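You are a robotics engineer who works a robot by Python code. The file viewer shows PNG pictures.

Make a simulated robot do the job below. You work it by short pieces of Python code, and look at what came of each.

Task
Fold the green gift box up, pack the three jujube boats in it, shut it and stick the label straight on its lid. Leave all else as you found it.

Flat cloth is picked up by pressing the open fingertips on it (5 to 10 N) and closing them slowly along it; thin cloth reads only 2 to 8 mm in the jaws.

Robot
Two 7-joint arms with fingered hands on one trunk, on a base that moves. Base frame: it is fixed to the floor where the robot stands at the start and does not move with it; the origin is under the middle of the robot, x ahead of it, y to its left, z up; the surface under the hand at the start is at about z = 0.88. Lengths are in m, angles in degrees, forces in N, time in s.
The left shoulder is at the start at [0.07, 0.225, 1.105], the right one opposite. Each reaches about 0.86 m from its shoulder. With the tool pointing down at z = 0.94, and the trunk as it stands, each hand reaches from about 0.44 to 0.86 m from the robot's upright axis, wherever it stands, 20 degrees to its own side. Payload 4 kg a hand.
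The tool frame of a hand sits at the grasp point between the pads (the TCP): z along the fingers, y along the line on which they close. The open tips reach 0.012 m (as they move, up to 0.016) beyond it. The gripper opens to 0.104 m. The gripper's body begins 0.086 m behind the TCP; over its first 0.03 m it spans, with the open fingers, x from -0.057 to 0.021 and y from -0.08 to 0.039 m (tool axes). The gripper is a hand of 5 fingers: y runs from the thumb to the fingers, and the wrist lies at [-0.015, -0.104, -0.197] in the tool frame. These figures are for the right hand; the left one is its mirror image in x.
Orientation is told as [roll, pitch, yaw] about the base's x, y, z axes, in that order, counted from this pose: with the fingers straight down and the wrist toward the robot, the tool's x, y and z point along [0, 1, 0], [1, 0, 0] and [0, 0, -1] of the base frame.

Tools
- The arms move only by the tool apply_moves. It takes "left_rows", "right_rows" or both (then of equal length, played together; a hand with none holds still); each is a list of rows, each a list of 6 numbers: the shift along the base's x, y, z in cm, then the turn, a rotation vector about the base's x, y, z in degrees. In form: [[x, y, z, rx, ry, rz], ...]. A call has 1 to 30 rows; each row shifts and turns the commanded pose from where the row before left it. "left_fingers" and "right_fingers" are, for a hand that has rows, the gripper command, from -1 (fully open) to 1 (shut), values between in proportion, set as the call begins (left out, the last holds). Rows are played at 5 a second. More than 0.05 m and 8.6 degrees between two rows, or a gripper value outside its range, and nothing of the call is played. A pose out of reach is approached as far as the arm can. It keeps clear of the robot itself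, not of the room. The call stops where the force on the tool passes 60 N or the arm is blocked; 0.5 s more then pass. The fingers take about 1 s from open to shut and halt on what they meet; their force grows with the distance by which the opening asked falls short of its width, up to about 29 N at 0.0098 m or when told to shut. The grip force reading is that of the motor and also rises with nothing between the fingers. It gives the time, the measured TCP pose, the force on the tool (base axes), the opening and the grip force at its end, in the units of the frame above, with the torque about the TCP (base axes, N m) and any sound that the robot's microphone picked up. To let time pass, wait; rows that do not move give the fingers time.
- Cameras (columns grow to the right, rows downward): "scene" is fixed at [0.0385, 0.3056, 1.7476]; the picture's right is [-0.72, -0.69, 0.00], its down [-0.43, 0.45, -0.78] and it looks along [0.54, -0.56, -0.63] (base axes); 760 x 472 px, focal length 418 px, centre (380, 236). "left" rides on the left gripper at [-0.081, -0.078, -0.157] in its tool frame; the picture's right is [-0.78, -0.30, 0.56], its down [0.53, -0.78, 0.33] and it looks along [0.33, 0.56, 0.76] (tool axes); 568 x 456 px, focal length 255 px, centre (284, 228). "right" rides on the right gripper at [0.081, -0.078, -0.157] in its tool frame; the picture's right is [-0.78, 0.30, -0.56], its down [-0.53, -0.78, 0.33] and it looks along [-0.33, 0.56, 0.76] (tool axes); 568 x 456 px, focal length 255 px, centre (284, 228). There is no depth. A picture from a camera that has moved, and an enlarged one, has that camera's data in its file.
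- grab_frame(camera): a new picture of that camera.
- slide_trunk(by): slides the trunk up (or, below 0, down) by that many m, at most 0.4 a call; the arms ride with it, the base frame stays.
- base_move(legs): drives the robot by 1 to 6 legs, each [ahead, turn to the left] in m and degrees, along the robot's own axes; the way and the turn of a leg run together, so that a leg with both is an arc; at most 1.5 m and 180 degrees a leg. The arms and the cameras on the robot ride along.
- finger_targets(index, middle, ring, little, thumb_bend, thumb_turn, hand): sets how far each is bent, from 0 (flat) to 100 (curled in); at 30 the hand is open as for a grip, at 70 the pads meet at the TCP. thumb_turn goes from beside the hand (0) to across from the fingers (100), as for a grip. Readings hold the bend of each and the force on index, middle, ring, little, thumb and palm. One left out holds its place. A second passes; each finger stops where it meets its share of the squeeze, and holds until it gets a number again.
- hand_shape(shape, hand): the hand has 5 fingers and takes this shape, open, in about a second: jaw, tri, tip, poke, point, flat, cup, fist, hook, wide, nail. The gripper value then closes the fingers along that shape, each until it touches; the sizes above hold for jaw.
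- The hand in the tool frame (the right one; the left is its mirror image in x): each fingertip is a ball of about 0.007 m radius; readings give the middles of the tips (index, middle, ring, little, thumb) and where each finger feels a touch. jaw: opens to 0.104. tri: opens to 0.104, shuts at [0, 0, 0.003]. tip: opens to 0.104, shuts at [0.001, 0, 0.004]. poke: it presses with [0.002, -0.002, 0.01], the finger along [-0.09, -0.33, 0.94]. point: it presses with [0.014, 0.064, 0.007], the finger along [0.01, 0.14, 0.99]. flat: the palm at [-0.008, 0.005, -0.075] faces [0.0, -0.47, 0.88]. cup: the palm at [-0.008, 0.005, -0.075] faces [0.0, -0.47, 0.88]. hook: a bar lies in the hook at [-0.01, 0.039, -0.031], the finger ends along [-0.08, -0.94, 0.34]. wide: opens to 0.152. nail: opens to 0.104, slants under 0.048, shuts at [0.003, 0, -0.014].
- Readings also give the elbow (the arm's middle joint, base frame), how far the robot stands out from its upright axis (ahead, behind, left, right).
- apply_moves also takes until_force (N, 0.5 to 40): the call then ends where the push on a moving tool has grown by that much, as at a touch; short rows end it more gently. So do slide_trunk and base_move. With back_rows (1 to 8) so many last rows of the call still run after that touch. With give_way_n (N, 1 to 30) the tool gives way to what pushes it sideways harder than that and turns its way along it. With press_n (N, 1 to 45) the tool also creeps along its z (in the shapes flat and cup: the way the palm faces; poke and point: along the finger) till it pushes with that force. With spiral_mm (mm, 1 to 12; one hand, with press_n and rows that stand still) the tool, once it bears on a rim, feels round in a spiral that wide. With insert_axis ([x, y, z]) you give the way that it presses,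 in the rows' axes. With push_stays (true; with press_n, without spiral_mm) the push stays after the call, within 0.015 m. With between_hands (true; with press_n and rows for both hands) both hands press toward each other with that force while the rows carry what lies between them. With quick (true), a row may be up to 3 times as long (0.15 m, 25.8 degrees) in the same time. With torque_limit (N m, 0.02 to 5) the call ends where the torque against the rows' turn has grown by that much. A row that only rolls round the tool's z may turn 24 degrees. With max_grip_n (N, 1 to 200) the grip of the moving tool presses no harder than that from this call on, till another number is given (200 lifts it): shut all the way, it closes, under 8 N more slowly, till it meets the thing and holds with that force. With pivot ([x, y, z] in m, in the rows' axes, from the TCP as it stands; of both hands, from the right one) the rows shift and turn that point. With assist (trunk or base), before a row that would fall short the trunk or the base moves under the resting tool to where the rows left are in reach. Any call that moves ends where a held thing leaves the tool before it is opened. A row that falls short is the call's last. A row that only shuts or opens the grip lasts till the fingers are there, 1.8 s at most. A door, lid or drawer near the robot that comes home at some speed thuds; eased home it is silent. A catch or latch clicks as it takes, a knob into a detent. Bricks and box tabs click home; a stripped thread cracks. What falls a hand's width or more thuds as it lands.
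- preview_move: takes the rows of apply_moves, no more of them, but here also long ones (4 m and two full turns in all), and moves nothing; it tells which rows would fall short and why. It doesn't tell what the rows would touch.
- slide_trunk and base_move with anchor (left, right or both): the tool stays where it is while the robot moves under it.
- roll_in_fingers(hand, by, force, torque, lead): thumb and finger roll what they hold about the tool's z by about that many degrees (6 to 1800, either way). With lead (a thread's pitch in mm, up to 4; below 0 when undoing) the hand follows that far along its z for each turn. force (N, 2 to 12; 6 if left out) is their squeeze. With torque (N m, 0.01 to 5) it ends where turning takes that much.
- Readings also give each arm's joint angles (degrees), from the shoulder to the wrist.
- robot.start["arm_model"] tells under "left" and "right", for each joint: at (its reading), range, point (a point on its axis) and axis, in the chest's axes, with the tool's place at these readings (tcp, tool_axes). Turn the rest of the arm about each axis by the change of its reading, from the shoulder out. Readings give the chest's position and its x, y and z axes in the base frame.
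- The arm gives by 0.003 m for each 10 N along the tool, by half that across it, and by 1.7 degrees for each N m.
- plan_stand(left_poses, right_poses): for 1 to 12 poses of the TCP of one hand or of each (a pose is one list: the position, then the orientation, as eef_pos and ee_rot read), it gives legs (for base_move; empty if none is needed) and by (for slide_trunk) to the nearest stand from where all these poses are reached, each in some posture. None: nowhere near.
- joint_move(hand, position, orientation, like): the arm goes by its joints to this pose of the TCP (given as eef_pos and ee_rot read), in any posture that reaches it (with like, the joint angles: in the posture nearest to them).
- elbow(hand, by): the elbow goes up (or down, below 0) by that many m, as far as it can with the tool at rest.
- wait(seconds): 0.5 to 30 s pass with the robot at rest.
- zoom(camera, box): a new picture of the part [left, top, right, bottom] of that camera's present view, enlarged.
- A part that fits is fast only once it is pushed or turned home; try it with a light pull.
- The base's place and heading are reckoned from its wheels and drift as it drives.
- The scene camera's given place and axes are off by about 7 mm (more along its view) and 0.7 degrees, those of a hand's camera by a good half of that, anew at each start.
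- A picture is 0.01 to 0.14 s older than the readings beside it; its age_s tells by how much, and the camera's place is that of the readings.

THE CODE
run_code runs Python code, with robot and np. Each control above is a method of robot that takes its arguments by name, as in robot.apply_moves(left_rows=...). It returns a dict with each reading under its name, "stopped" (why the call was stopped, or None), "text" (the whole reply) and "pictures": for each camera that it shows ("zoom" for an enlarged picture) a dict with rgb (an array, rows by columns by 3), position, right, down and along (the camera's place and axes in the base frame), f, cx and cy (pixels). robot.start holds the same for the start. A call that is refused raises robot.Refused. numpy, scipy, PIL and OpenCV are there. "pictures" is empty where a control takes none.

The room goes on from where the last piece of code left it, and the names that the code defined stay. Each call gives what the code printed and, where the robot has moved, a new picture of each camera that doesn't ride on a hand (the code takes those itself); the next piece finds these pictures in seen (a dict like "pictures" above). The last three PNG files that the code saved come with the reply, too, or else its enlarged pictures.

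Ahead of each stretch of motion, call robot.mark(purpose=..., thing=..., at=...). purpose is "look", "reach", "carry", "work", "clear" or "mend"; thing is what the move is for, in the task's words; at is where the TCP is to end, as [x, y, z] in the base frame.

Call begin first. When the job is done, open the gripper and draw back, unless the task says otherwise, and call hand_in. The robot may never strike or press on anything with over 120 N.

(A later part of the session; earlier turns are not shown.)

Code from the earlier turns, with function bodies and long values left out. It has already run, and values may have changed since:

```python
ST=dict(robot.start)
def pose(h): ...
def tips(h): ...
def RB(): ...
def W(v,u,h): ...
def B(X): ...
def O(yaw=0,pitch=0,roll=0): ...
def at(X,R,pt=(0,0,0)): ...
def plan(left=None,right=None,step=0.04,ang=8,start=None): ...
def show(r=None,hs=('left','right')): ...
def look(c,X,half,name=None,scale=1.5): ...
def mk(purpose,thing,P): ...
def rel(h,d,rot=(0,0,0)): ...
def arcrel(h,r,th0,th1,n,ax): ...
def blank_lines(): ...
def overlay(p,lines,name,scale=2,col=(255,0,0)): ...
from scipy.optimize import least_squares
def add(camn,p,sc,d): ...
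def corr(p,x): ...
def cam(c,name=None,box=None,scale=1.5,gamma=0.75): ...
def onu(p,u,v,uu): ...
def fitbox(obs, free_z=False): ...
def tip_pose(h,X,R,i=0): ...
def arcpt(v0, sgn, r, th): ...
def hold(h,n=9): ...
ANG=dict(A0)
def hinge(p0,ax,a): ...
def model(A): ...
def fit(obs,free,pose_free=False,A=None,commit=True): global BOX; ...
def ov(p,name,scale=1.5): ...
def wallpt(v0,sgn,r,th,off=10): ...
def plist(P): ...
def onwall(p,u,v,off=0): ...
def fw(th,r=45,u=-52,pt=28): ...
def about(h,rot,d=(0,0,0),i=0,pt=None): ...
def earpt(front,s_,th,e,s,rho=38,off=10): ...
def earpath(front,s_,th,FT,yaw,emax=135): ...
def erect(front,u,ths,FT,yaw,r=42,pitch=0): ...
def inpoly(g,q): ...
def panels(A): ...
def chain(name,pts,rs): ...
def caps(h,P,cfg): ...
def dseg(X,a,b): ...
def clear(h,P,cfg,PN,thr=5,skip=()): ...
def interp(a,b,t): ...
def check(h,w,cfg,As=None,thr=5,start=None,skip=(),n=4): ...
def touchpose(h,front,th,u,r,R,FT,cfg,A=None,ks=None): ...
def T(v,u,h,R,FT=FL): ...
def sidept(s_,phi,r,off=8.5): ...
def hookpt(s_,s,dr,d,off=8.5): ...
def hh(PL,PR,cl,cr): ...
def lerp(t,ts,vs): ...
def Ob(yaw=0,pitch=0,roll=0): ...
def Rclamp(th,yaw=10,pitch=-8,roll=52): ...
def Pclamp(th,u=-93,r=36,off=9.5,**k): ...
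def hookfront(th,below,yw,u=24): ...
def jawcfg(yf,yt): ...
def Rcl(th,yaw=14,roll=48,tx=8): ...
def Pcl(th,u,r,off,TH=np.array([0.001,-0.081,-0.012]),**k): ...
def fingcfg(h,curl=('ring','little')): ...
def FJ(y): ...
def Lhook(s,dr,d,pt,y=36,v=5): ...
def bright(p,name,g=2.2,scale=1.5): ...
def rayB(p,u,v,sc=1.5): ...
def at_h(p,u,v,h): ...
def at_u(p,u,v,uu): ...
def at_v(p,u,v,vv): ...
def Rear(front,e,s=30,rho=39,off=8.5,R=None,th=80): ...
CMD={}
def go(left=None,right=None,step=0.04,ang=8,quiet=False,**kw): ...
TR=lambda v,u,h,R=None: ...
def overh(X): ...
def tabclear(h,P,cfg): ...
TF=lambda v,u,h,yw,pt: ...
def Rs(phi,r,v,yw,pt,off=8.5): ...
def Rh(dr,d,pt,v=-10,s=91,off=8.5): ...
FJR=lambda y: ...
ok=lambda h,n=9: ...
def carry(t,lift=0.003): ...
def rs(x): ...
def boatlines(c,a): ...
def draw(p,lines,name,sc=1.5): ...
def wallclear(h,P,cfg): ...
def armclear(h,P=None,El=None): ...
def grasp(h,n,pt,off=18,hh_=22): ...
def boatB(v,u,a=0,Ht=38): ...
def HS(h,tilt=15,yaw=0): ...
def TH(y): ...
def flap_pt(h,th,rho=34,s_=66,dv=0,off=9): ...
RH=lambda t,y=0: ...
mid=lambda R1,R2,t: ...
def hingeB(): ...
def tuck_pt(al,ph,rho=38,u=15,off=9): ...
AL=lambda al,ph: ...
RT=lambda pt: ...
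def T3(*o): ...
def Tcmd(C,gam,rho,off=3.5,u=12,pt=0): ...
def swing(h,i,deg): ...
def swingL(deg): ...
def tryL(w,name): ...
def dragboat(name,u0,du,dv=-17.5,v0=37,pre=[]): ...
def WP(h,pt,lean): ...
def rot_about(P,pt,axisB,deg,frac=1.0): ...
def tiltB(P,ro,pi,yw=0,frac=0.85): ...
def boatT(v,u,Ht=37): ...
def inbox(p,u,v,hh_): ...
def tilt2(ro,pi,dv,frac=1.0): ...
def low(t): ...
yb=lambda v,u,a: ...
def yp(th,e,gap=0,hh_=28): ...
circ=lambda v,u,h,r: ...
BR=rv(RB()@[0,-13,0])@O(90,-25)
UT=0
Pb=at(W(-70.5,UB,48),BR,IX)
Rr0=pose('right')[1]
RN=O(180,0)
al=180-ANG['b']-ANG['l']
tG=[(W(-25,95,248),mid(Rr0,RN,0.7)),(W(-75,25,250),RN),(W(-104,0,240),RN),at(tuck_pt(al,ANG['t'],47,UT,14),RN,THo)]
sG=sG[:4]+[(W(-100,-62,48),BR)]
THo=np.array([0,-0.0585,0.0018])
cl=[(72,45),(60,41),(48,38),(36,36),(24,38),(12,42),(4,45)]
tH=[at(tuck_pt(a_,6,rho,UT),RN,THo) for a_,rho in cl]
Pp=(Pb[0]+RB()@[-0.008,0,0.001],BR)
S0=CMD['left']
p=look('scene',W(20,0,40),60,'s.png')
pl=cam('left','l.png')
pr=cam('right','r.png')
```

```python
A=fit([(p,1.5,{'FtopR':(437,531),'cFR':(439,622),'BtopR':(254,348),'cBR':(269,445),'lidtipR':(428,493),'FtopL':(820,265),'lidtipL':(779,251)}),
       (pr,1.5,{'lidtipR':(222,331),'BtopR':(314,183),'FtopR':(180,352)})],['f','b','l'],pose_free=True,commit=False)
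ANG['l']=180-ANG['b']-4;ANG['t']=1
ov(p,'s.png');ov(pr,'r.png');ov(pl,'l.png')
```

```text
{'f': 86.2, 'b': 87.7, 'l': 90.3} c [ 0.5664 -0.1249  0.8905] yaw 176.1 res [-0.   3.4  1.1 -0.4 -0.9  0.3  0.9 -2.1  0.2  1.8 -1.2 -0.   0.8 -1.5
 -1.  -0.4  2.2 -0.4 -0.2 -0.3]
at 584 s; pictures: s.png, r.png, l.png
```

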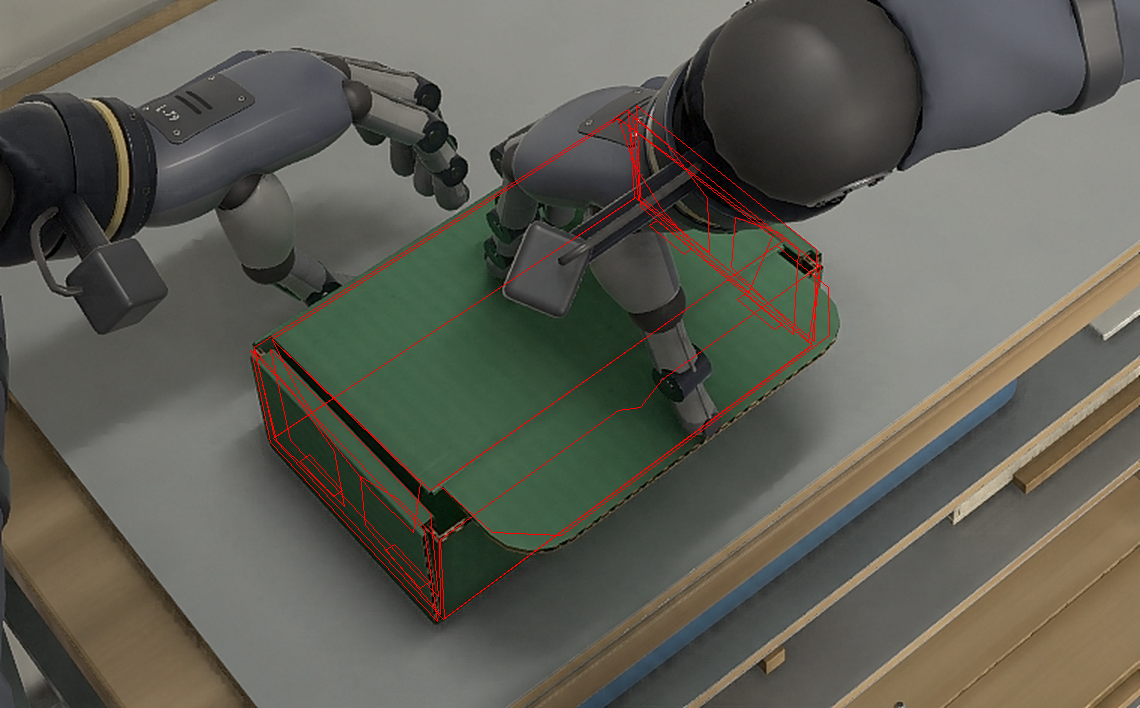

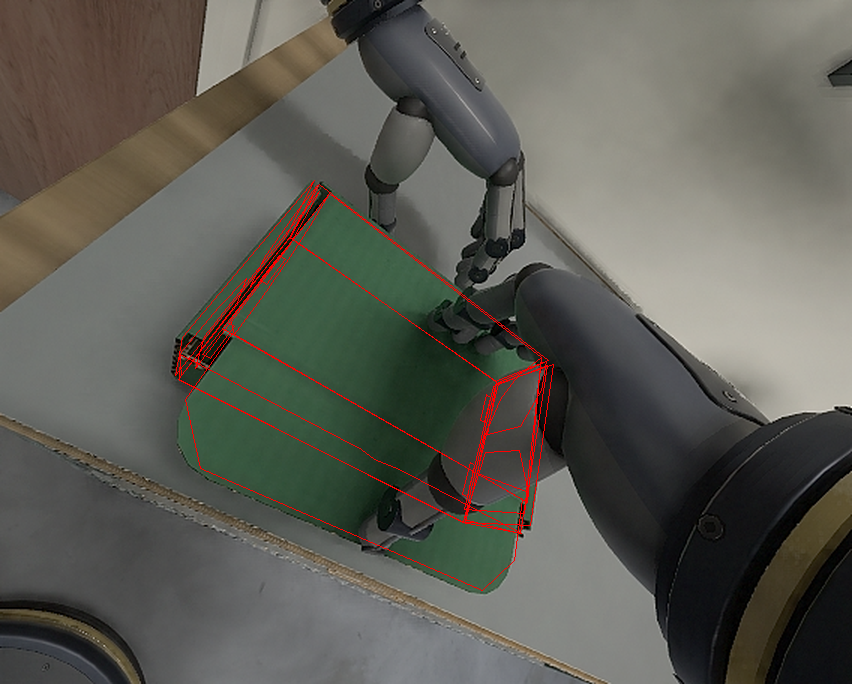

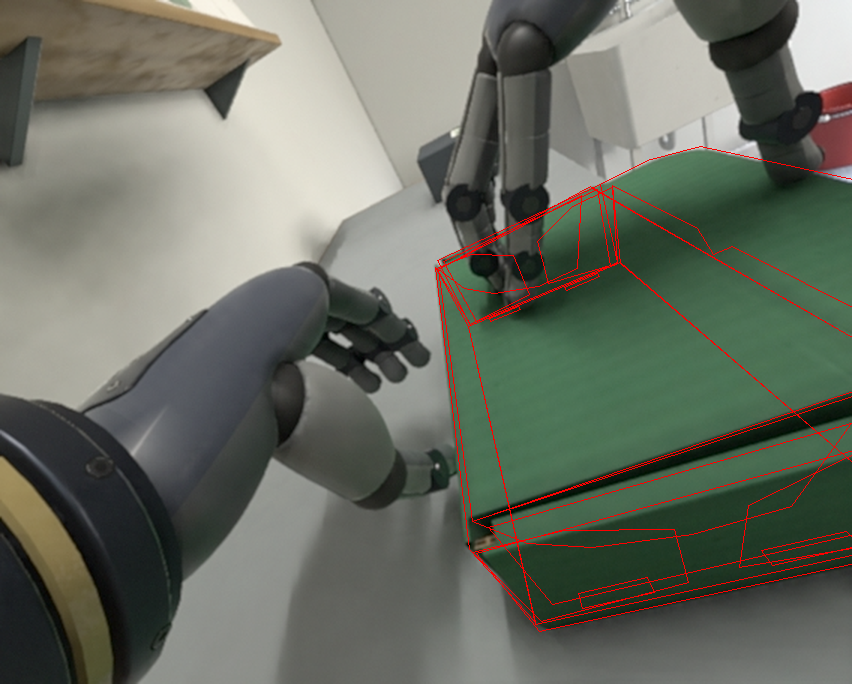

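```python
Hh_=hingeB(); E_=np.array([59.5+57*np.cos(np.radians(85.5)),57.0])
def kin(T):
    # tuck mid-plane passes 2.5 mm from the wall-top centre, thumb ball 9 mm off the other side
    def rs(x):
        a,g=np.radians(x[0]),np.radians(x[0]-x[1]); C=Hh_+110.5*np.array([np.cos(a),np.sin(a)]); n=np.array([-np.sin(g),np.cos(g)])
        Ec=E_+[1.5,0]
        return [(Ec-C)@n+1.5,(np.array(T)-C)@n-9]
    s=least_squares(rs,[3,20]); a,g=np.radians(s.x[0]),np.radians(s.x[0]-s.x[1]); C=Hh_+110.5*np.array([np.cos(a),np.sin(a)]); d=np.array([np.cos(g),np.sin(g)])
    return np.round([s.x[0],s.x[1],(np.array(T)-C)@d,(E_+[1.5,0]-C)@d],1)
print(Hh_,E_)
for T in [(95,68),(94,64),(92,60),(90,57),(88,55),(86,54),(84,53),(82,53),(80,54),(78,56),(77,58),(76,60),(74,63)]:
    k=kin(T); print(T,k,'finger h',round(57.5+8.5+(T[0]-116+61)*np.tan(np.radians(k[0])),1))
def RP(T,hf,u=3):
    th=np.degrees(np.arcsin((hf-T[1]+2)/117.)); return at(W(T[0],u,T[1]),O(180,-th),THo)
print(ST.keys() if hasattr(ST,'keys') else ST)
w=[RP((94,62.5),66.5),RP((92,54.7),66.5),RP((89,51),67.5)]
print(robot.preview_move(**plan([Pb,Pb,Pb],w,0.04,8))['text'][:400])
```

```text
[-61.30778783  57.47157474] [63.97216846 57.        ]
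(95, 68) [ 0.4 -0.6 46.  16.3] finger h 66.3
(94, 64) [ 1.6  8.8 44.1 16.6] finger h 67.1
(92, 60) [ 3.1 19.8 42.2 17.6] finger h 68.0
(90, 57) [ 4.7 30.1 41.3 19.1] finger h 68.9
(88, 55) [ 6.3 39.1 41.2 21.1] finger h 69.6
(86, 54) [ 8.  46.7 41.3 23.4] finger h 70.4
(84, 53) [10.6 56.5 43.4 27.6] finger h 71.4
(82, 53) [14.  65.8 46.9 33.5] finger h 72.7
(80, 54) [19.3 76.  53.8 43.3] finger h 74.8
(78, 56) [30.4 90.  71.8 64.6] finger h 79.5
(77, 58) [30.5 90.  69.7 64.7] finger h 79.0
(76, 60) [21.1 78.7 49.7 46.6] finger h 74.1
(74, 63) [16.8 71.6 38.5 38.5] finger h 71.7
dict_keys(['stopped', 'text', 't', 'left_eef_pos', 'left_ee_rot', 'left_ft_force', 'left_torque', 'left_finger_gap', 'left_gripper_force', 'left_shape', 'left_bend', 'left_finger forces', 'left_fingertips', 'left_joint angles', 'left_elbow', 'right_eef_pos', 'right_ee_rot', 'right_ft_force', 'right_torque', 'right_finger_gap', 'right_gripper_force', 'right_shape', 'right_bend', 'right_finger forces', 'right_fingertips', 'right_joint angles', 'right_elbow', 'trunk travel left (down, up)', 'robot x, y, heading', 'stands out', 'chest position', 'chest axes', 'pictures', 'arm_model', "left joints allow a turn about the tool's z of", "right joints allow a turn about the tool's z of", 'stopped in row 6 (left hand)', 'left_mean force', 'left_still pressing with', 'left_touch', 'right_mean force', 'right_touch', 'stopped in row 6 (right hand)', 'stopped in row 5 (right hand)', 'stopped in row 7 (right hand)', 'right_still pressing with', 'stopped in row 4 (right hand)', 'stopped in row 3 (right hand)', 'stopped in row 5 (left hand)', 'stopped in row 3 (left hand)', 'heard', 'stopped in row 1 (left hand)'])
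every row is in reach
left fingertips at the last pose, as now bent (base frame): [[0.634, -0.144, 0.94], [0.651, -0.145, 0.936], [0.667, -0.146, 0.936], [0.685, -0.144, 0.944], [0.638, -0.092, 0.915]]
right fingertips at the last pose, as now bent (base frame): [[0.591, -0.123, 0.956], [0.592, -0.14, 0.957], [0.592, -0.157, 0.961], [0.585, -0.172, 0.979], [0.477, -0.122, 0.94]]
at 584 s; pictures: scene
```

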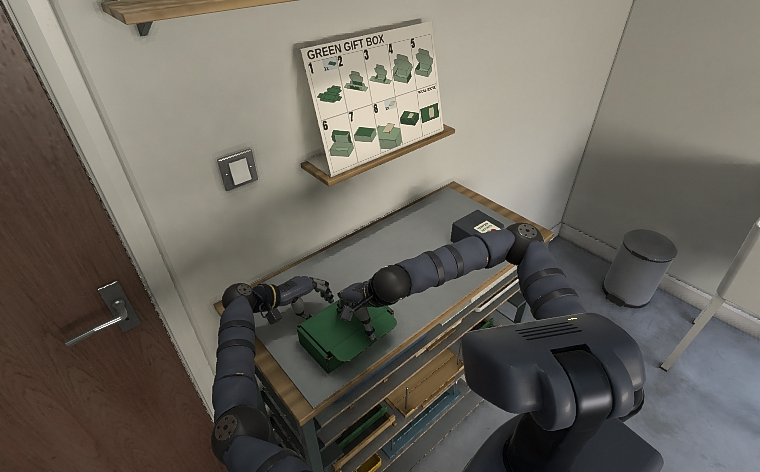

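```python
w=[RP((94.5,67),66.5),RP((94,62.5),66),RP((93,58.5),66),RP((92,54.7),66)]
mk('work','green gift box tuck',w[-1])
r=go(left=[Pb]*4,right=w,step=0.012,until_force=22)
print(kin(B(tips('right')[4])[[0,2]]))
p=look('scene',W(20,0,40),60,'s.png'); pl=cam('left','l.png'); pr=cam('right','r.png')
```

```text
stopped: None t 585.8
  > left joints allow a turn about the tool's z of: [10.0, -160.0]
  > right joints allow a turn about the tool's z of: [110.0, -220.0]
left tcpB [-76.8 -15.4  37.9] rot [-14.0, -24.4, -88.2] F(box) [-0.5  0.9 -0.6] gap 0.0443 ff [0.1, 0.0, 0.0, 0.0, 0.1, 0.0]
   index [-72.1  12.8  48.1] mid [-89.6  12.9  44.4] thumb [-73.7 -40.4  22.6] q [77.7, 15.3, -68.7, 45.4, 127.7, -68.7, -59.0]
right tcpB [37.1  3.5 68.7] rot [0.2, -5.9, -3.8] F(box) [ 0.4 -1.5 10.6] gap 0.103 ff [0.1, 1.8, 0.1, 0.1, 8.3, 0.0]
   index [-19.3  -2.4  70.8] mid [-22.1  13.9  71. ] thumb [98.7  4.3 61.1] q [99.8, 30.9, -93.5, 114.8, 55.8, -79.7, 82.0]
[ 2.2 13.5 48.8 17. ]
at 586 s; pictures: scene, s.png, l.png, r.png
```

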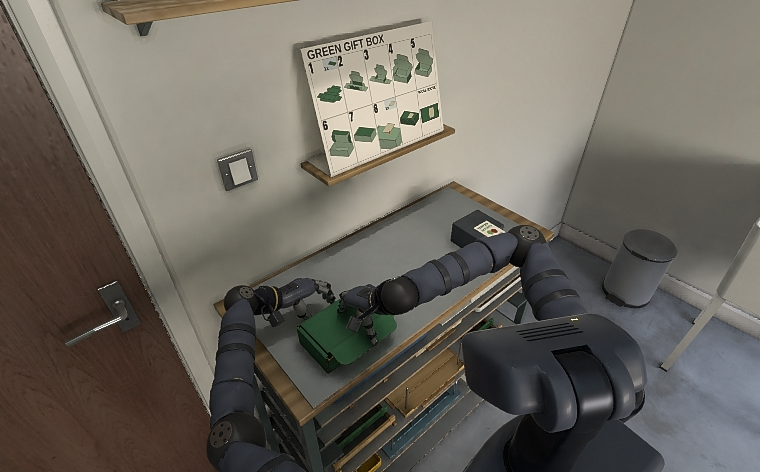

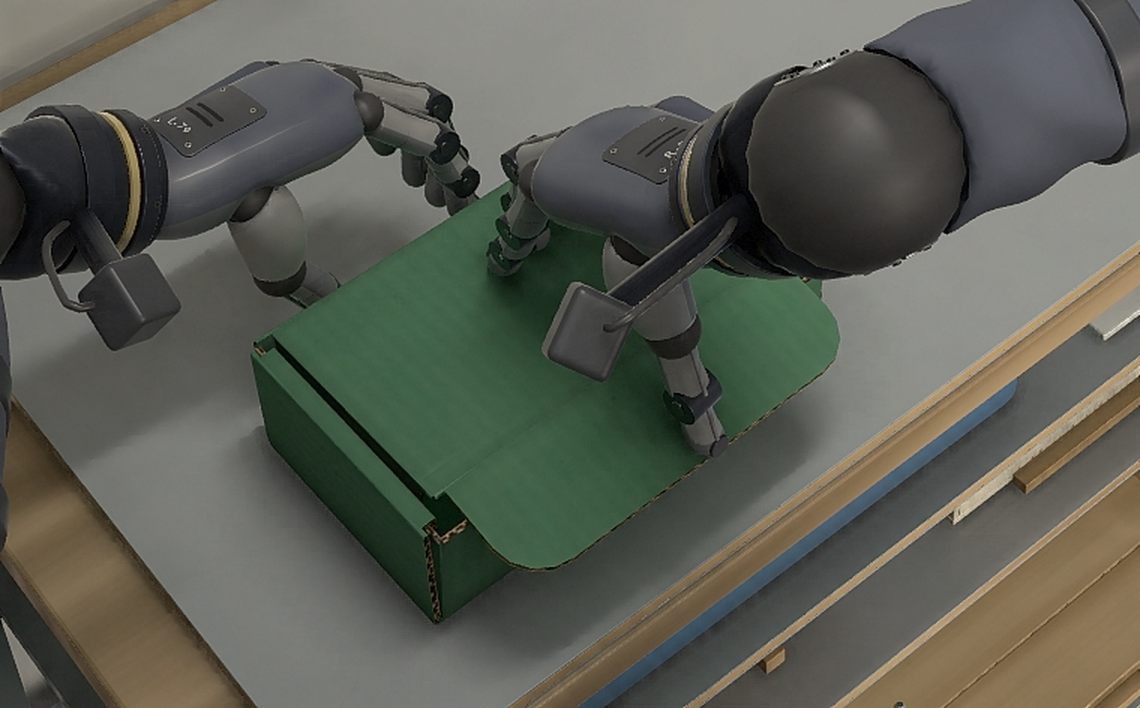

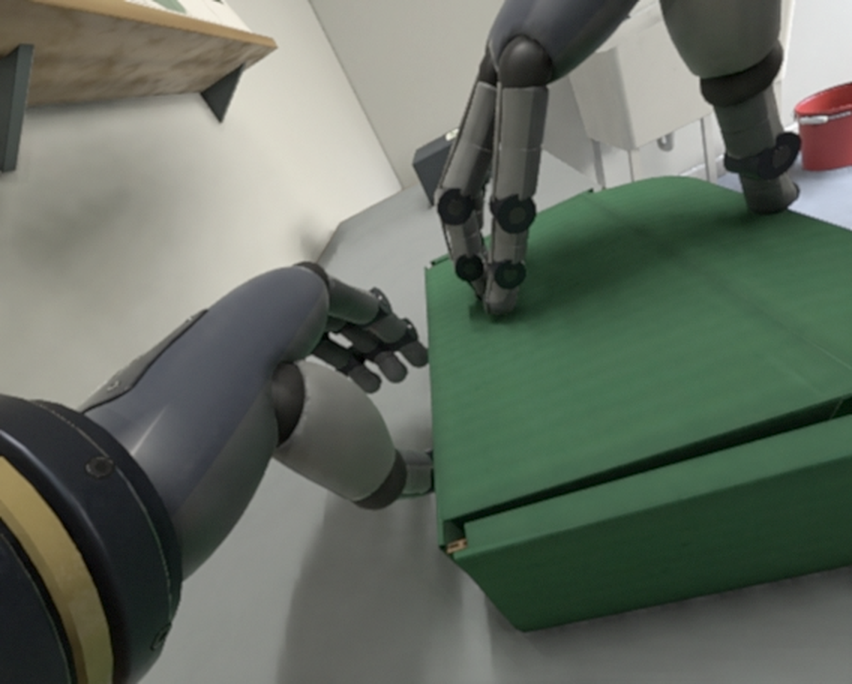

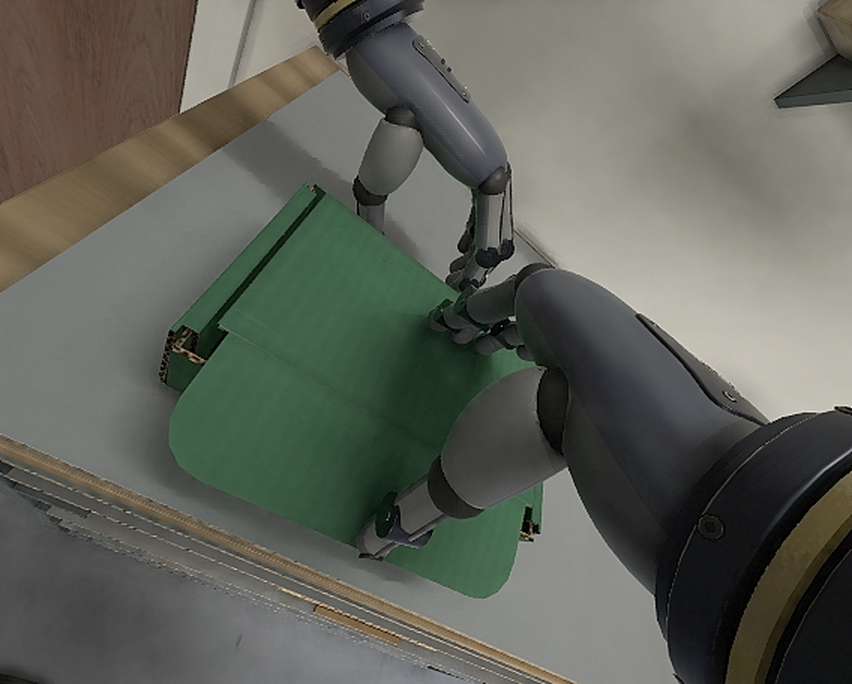

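```python
print(r['left_touch'] if 'left_touch' in r else None, r.get('right_touch'))
ANG.update(AL(3,20)); ov(p,'s.png');ov(pr,'r.png');ov(pl,'l.png')
```

```text
None [None, [-0.0097, 0.0623, 0.0129], None, None, [0.0001, -0.0621, 0.0064]]
at 586 s; pictures: s.png, r.png, l.png
```

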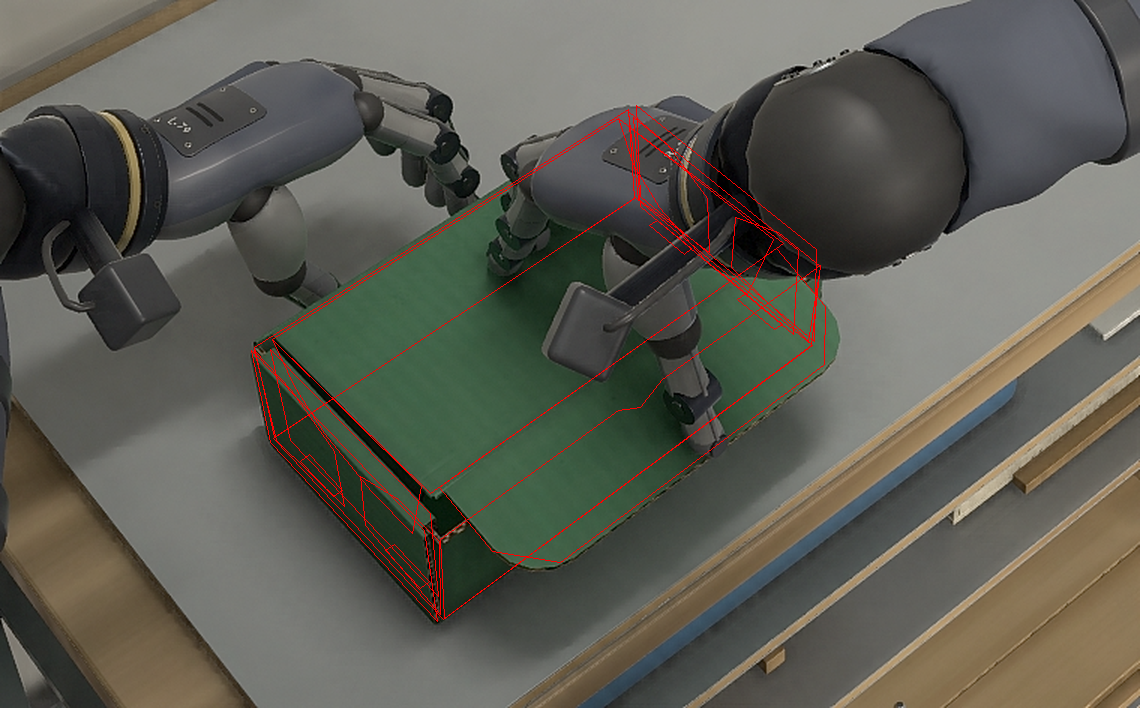

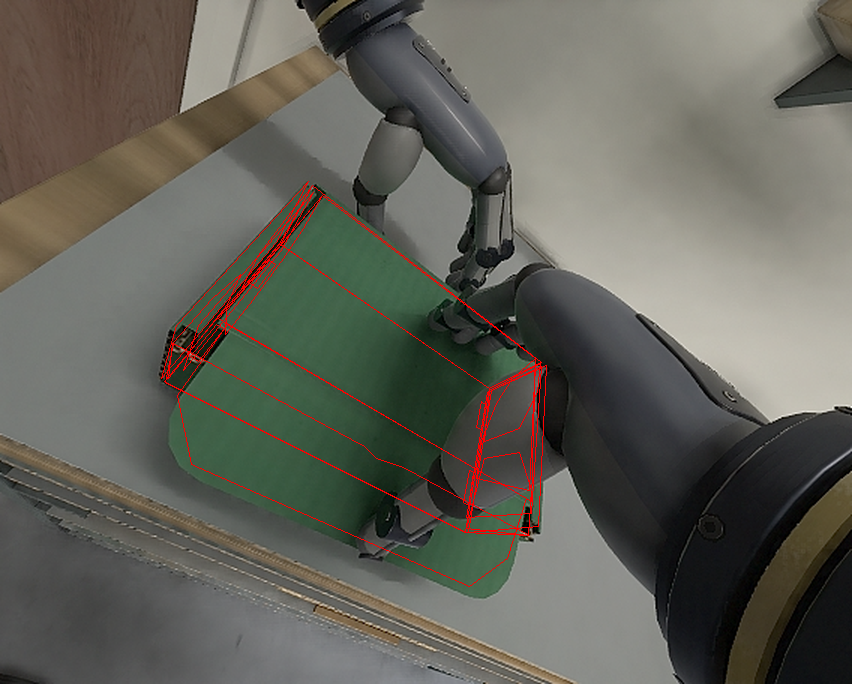

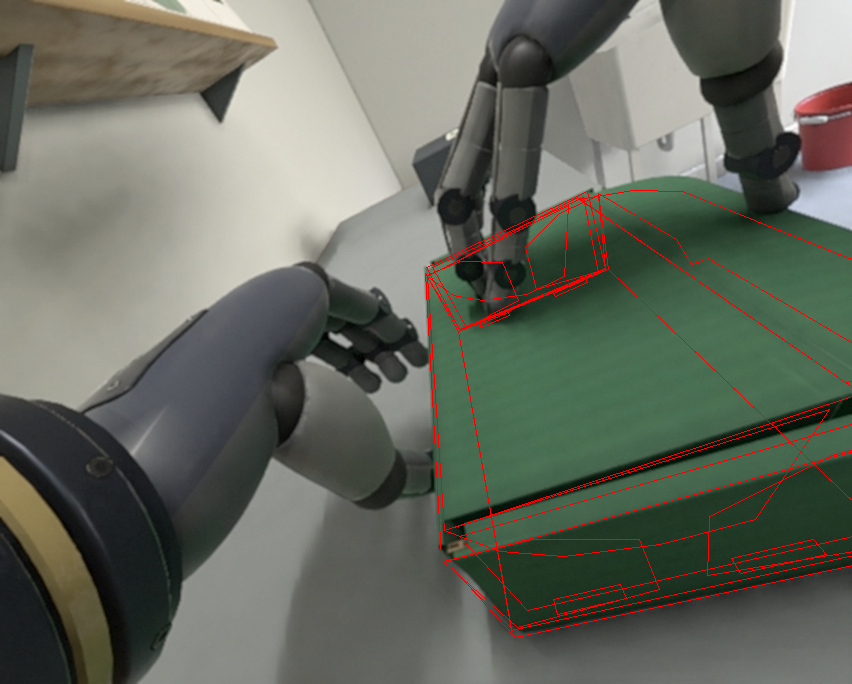

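```python
w=[RP((87.5,53.5),65.5),RP((84,51.5),66),RP((81,50),66.5)]
mk('work','green gift box tuck',w[-1])
r=go(right=w,step=0.012,until_force=14); show(None,['left'])
print(kin(B(tips('right')[4])[[0,2]]),r.get('right_touch'))
p=look('scene',W(20,0,40),60,'s.png'); pl=cam('left','l.png'); pr=cam('right','r.png')
```

```text
stopped: None t 587.3
  > right joints allow a turn about the tool's z of: [110.0, -220.0]
right tcpB [28.2  2.7 64.2] rot [-0.3, -9.4, -3.9] F(box) [11.3  1.3 12.8] gap 0.1013 ff [0.3, 6.3, 0.0, 0.1, 9.6, 0.0]
   index [-29.6  -3.1  70. ] mid [-32.1  13.6  71. ] thumb [90.   4.1 53.8] q [98.7, 30.3, -94.6, 114.8, 50.7, -79.1, 83.7]
left tcpB [-75.3 -14.8  40. ] rot [-14.3, -24.4, -87.9] F(box) [ 0.6  0.3 -0.2] gap 0.0443 ff [0.1, 0.0, 0.0, 0.1, 0.1, 0.0]
   index [-70.8  13.5  50.3] mid [-88.3  13.4  46.5] thumb [-72.1 -39.8  24.7] q [77.8, 15.1, -68.7, 45.0, 127.8, -69.1, -58.8]
[ 6.3 38.9 43.5 21.1] [[0.0055, 0.0564, 0.0095], [-0.0095, 0.0619, 0.0116], None, None, [-0.0013, -0.0619, 0.0053]]
at 589 s; pictures: scene, s.png, l.png, r.png
```

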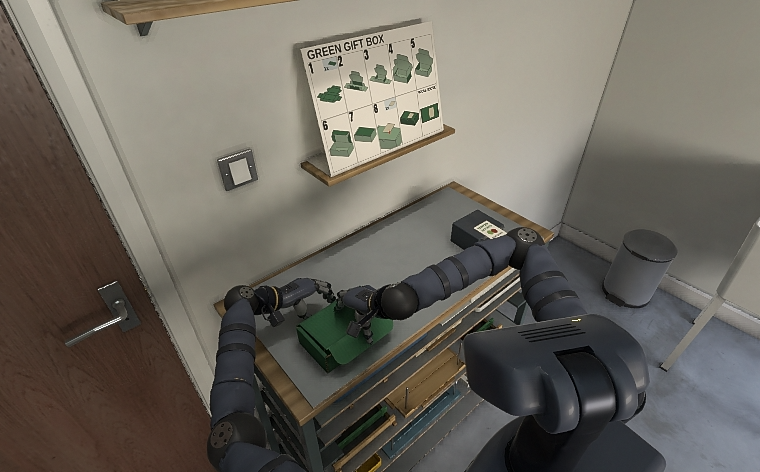

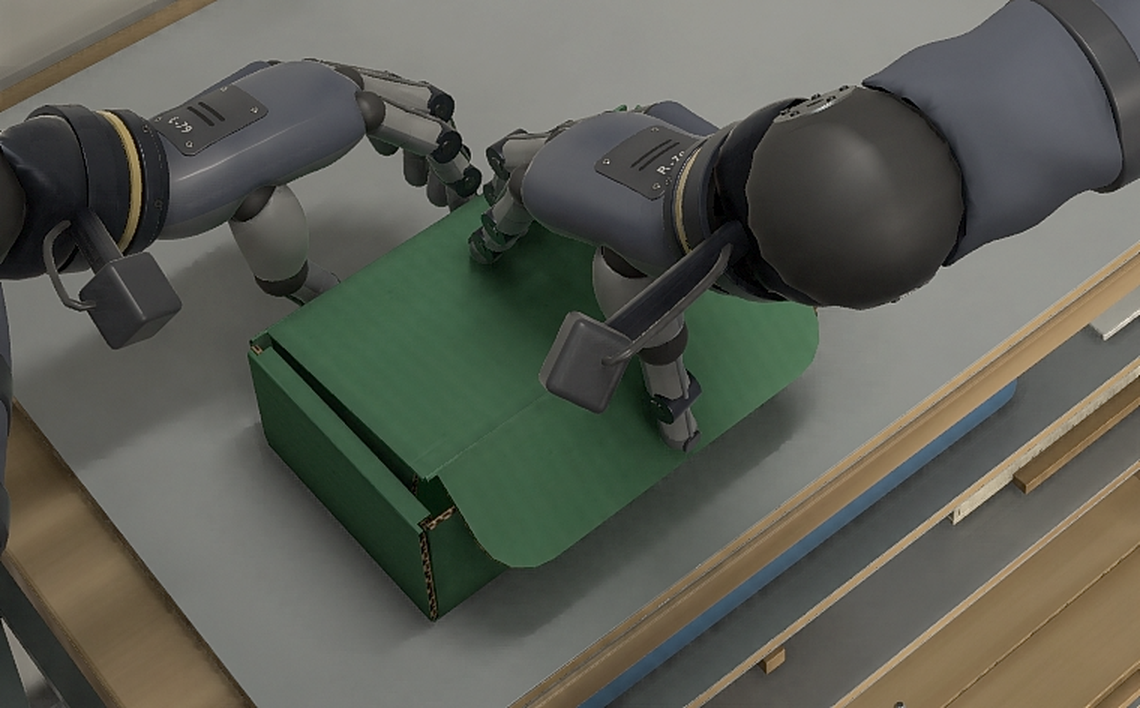

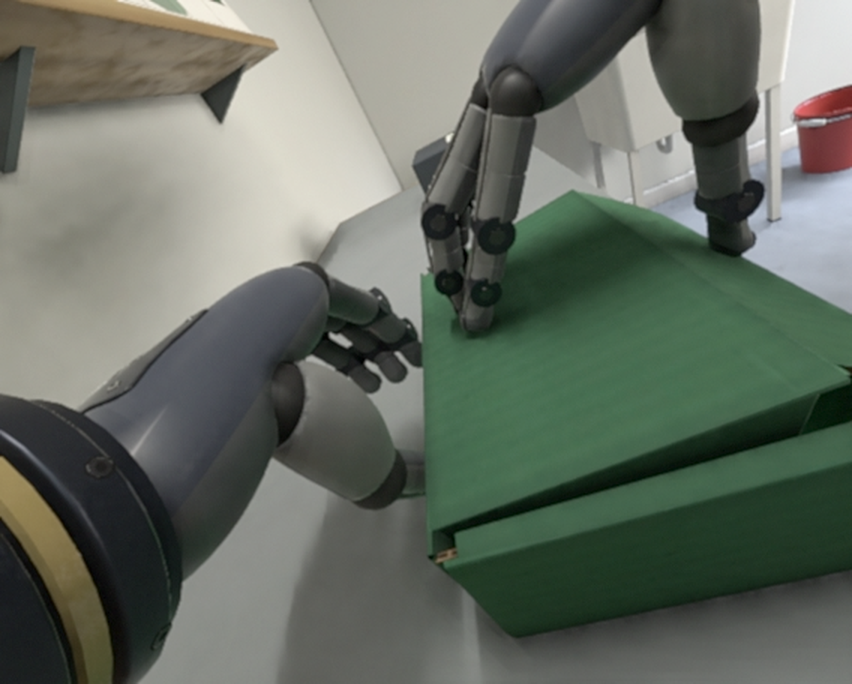

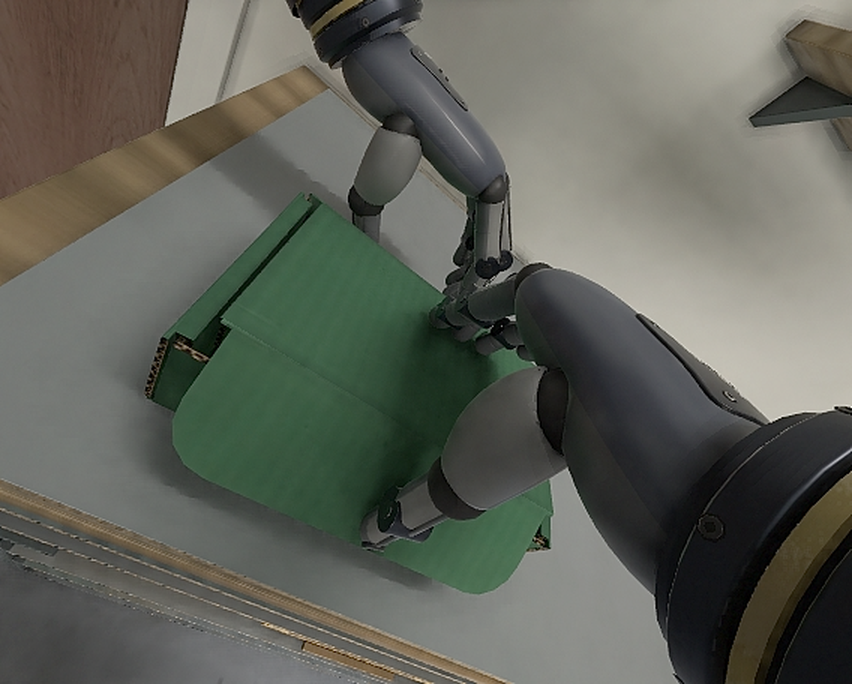

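```python
A=fit([(p,1.5,{'FtopR':(426,524),'cFR':(435,619),'BtopR':(251,345),'cBR':(267,443),'lidtipR':(423,479),'tkR':(537,566)}),
       (pr,1.5,{'lidtipR':(221,319),'BtopR':(306,196),'FtopR':(166,338),'tkR':(188,468),'tkL':(474,594)}),
       (pl,1.5,{'lidtipL':(574,191)})],['f','b','l','t'],pose_free=True)
print('alpha',180-ANG['b']-ANG['l'],B(tips('right')[4]))
ov(p,'s.png');ov(pr,'r.png');ov(pl,'l.png')
```

```text
{'f': 91.3, 'b': 88.1, 'l': 85.5, 't': 40.2} c [ 0.5679 -0.1247  0.8905] yaw 175.7 res [-0.6  1.9  1.  -0.2 -0.5  0.4  0.7 -2.6 -0.4  0.7  2.4 -1.8 -2.3 -1.3
  0.4 -1.4  1.9  0.6  0.   0.4 -1.4 -0.2 -0.  -0.4]
alpha 6.452518059857027 [91.6  5.8 53.8]
at 589 s; pictures: s.png, r.png, l.png
```

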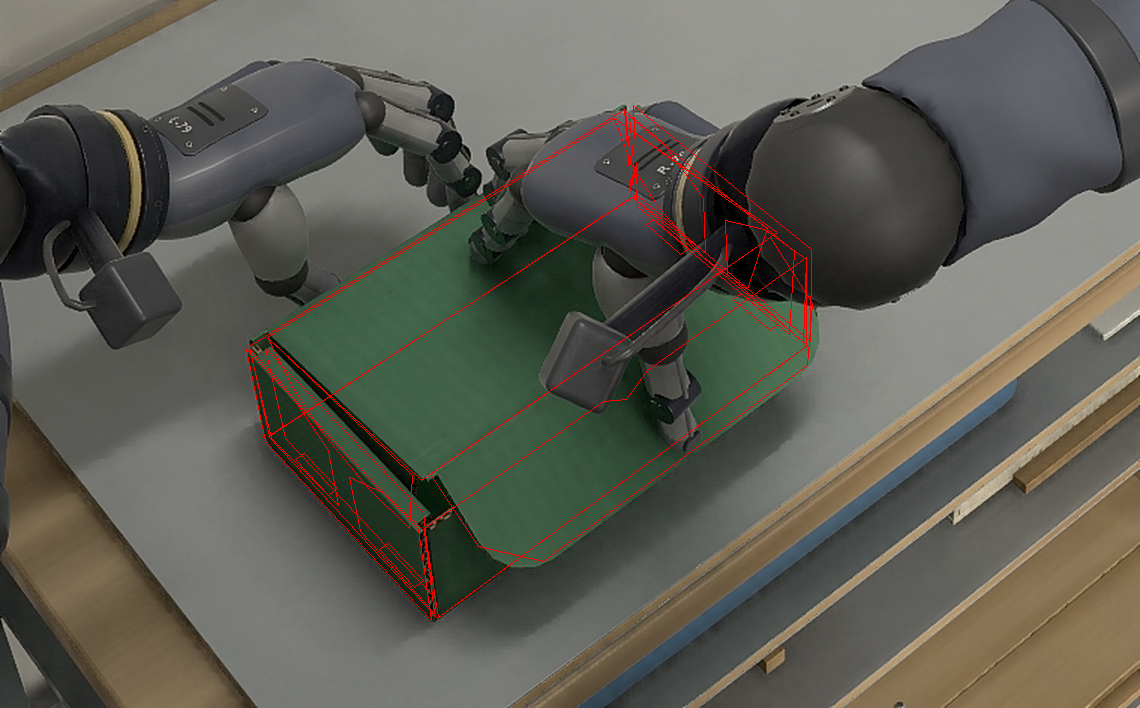

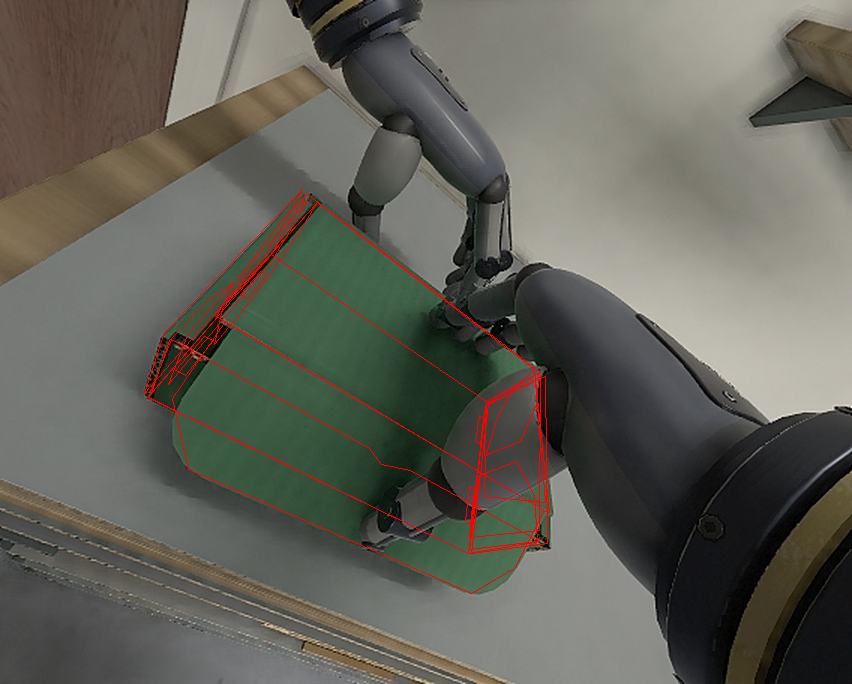

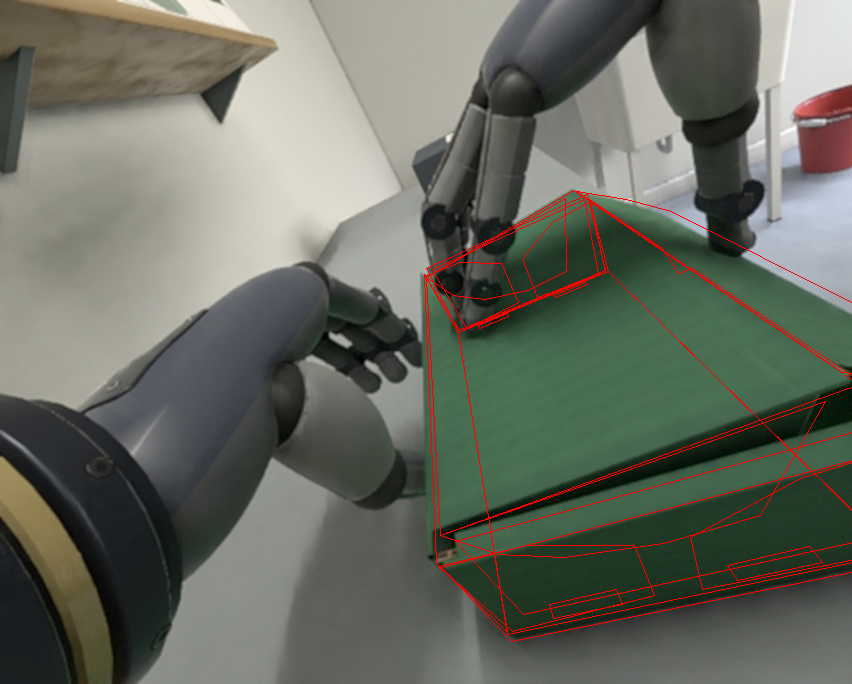

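```python
Hh_=hingeB(); E_=np.array([59.5+57*np.cos(np.radians(ANG['f'])),57.0])
def al_on(ph):
    def f(al):
        a,g=np.radians(al),np.radians(al-ph); C=Hh_+110.5*np.array([np.cos(a),np.sin(a)]); n=np.array([-np.sin(g),np.cos(g)])
        return (E_+[1.5,0]-C)@n+1.5
    from scipy.optimize import brentq
    al=brentq(f,0,40); a,g=np.radians(al),np.radians(al-ph); C=Hh_+110.5*np.array([np.cos(a),np.sin(a)])
    return round(al,1),round((E_+[1.5,0]-C)@[np.cos(g),np.sin(g)],1)
for ph in (40,50,60,70,80,85,90,95): print(ph,al_on(ph),B(tuck_pt(al_on(ph)[0],ph,45,0,9.5)))
def TP(al,ph,rho,pit,dv=0,dh=0,u=4):
    X=B(tuck_pt(al,ph,rho,u,9.5))+[dv,0,dh]; return at(W(*X),O(180,pit),THo)
seq=[(7.2,50,45,-14,-7,-2.5),(10,60,45,-18,-6.5,-1.5),(14,70,44,-21,-6,0),(18.5,80,43,-23,-5.5,0.5),(23,89,42,-25,-5,0.5),(27.5,97,41,-25,-4.5,0),(28,102,40,-25,-4.5,0)]
w=[TP(*s) for s in seq]
for s,P in zip(seq,w): print(s,B(P[0]+P[1]@THo))
check('right',w,jawcfg(59,60),[AL(s[0],s[1]) for s in seq])
print(robot.preview_move(**plan(None,w,0.04,8))['text'][:300])
```

```text
40 (4.8, np.float64(14.6)) [90.9 -0.  48.5]
50 (6.4, np.float64(17.1)) [87.5  0.  45.6]
60 (8.7, np.float64(20.9)) [83.3 -0.  45. ]
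70 (12.1, np.float64(27.0)) [78.6 -0.  47.6]
80 (17.4, np.float64(37.0)) [73.2 -0.  54.9]
85 (21.1, np.float64(44.1)) [70. -0. 61.]
90 (25.6, np.float64(52.9)) [66.2 -0.  68.7]
95 (31.1, np.float64(63.3)) [61.5 -0.  78.3]
(7.2, 50, 45, -14, -7, -2.5) [80.7  4.  45.2]
(10, 60, 45, -18, -6.5, -1.5) [77.1  4.  46.8]
(14, 70, 44, -21, -6, 0) [72.3  4.  53. ]
(18.5, 80, 43, -23, -5.5, 0.5) [66.7  4.  59.8]
(23, 89, 42, -25, -5, 0.5) [61.   4.  66.6]
(27.5, 97, 41, -25, -4.5, 0) [55.3  4.  73.4]
(28, 102, 40, -25, -4.5, 0) [51.8  4.  73.5]
0 {'index-lid': 1.8, 'mid-lid': 1.8, 'thumb-tuck': -5.3}
1 {'thumb-tuck': -5.2}
2 {'thumb-tuck': -4.4}
3 {'thumb-tuck': -3.3, 'thumb-front': 2.6}
4 {'thumb-front': 2.3, 'thumb-tuck': -3.0}
5 {'thumb-front': 4.4, 'thumb-tuck': -2.9}
6 {'thumb-tuck': -2.7}
every row is in reach
right fingertips at the last pose, as now bent (base frame): [[0.629, -0.129, 1.004], [0.631, -0.146, 1.004], [0.627, -0.163, 1.007], [0.615, -0.177, 1.023], [0.523, -0.127, 0.955]]
at 589 s; pictures: scene
```

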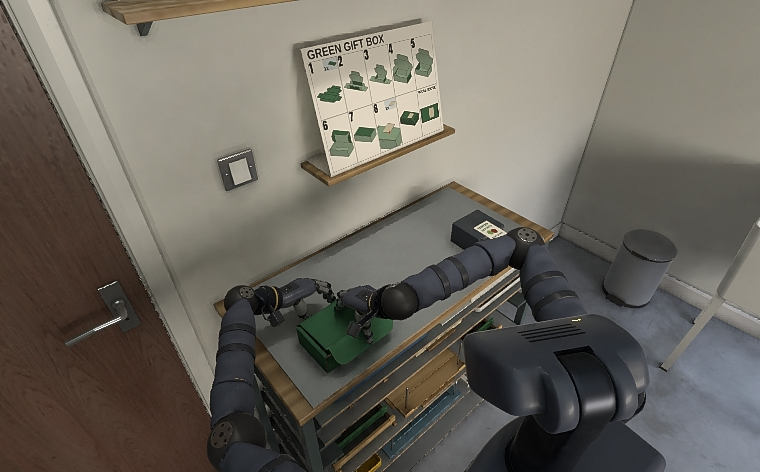

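```python
seq=[(8.2,50,45,-14,-7,-2.5),(10.8,60,45,-18,-6.5,-1.5),(14.3,70,44,-21,-6,0),(19,80,43,-23,-5.5,0.5)]
w=[TP(*s) for s in seq]
mk('work','green gift box tuck',w[-1])
r=go(right=w,step=0.012,ang=4,until_force=8); show(None,['left'])
print(r.get('right_touch'))
p=look('scene',W(20,0,40),60,'s.png'); pl=cam('left','l.png'); pr=cam('right','r.png')
```

```text
stopped: None t 590.4
  > right joints allow a turn about the tool's z of: [90.0, -60.0]
right tcpB [10.7  2.8 74.2] rot [-0.1, -22.2, -4.0] F(box) [ 6.9 -0.3  0.3] gap 0.1019 ff [0.1, 0.1, 0.0, 0.0, 6.3, 0.0]
   index [-44.5  -3.1  93.6] mid [-45.1  13.9  92.9] thumb [65.9  2.  49.5] q [97.6, 30.9, -97.4, 119.3, 34.2, -79.7, 91.1]
left tcpB [-77.9 -14.2  39.6] rot [-14.5, -24.4, -87.9] F(box) [-6.4  0.3 -0.3] gap 0.044 ff [3.5, 0.0, 0.0, 0.1, 2.3, 0.0]
   index [-73.5  14.1  49.9] mid [-91.  14.  46.] thumb [-75.7 -40.   24.5] q [77.7, 15.0, -68.6, 44.6, 127.7, -68.9, -59.1]
[None, None, None, None, [0.0014, -0.0566, 0.0063]]
at 590 s; pictures: scene, s.png, l.png, r.png
```

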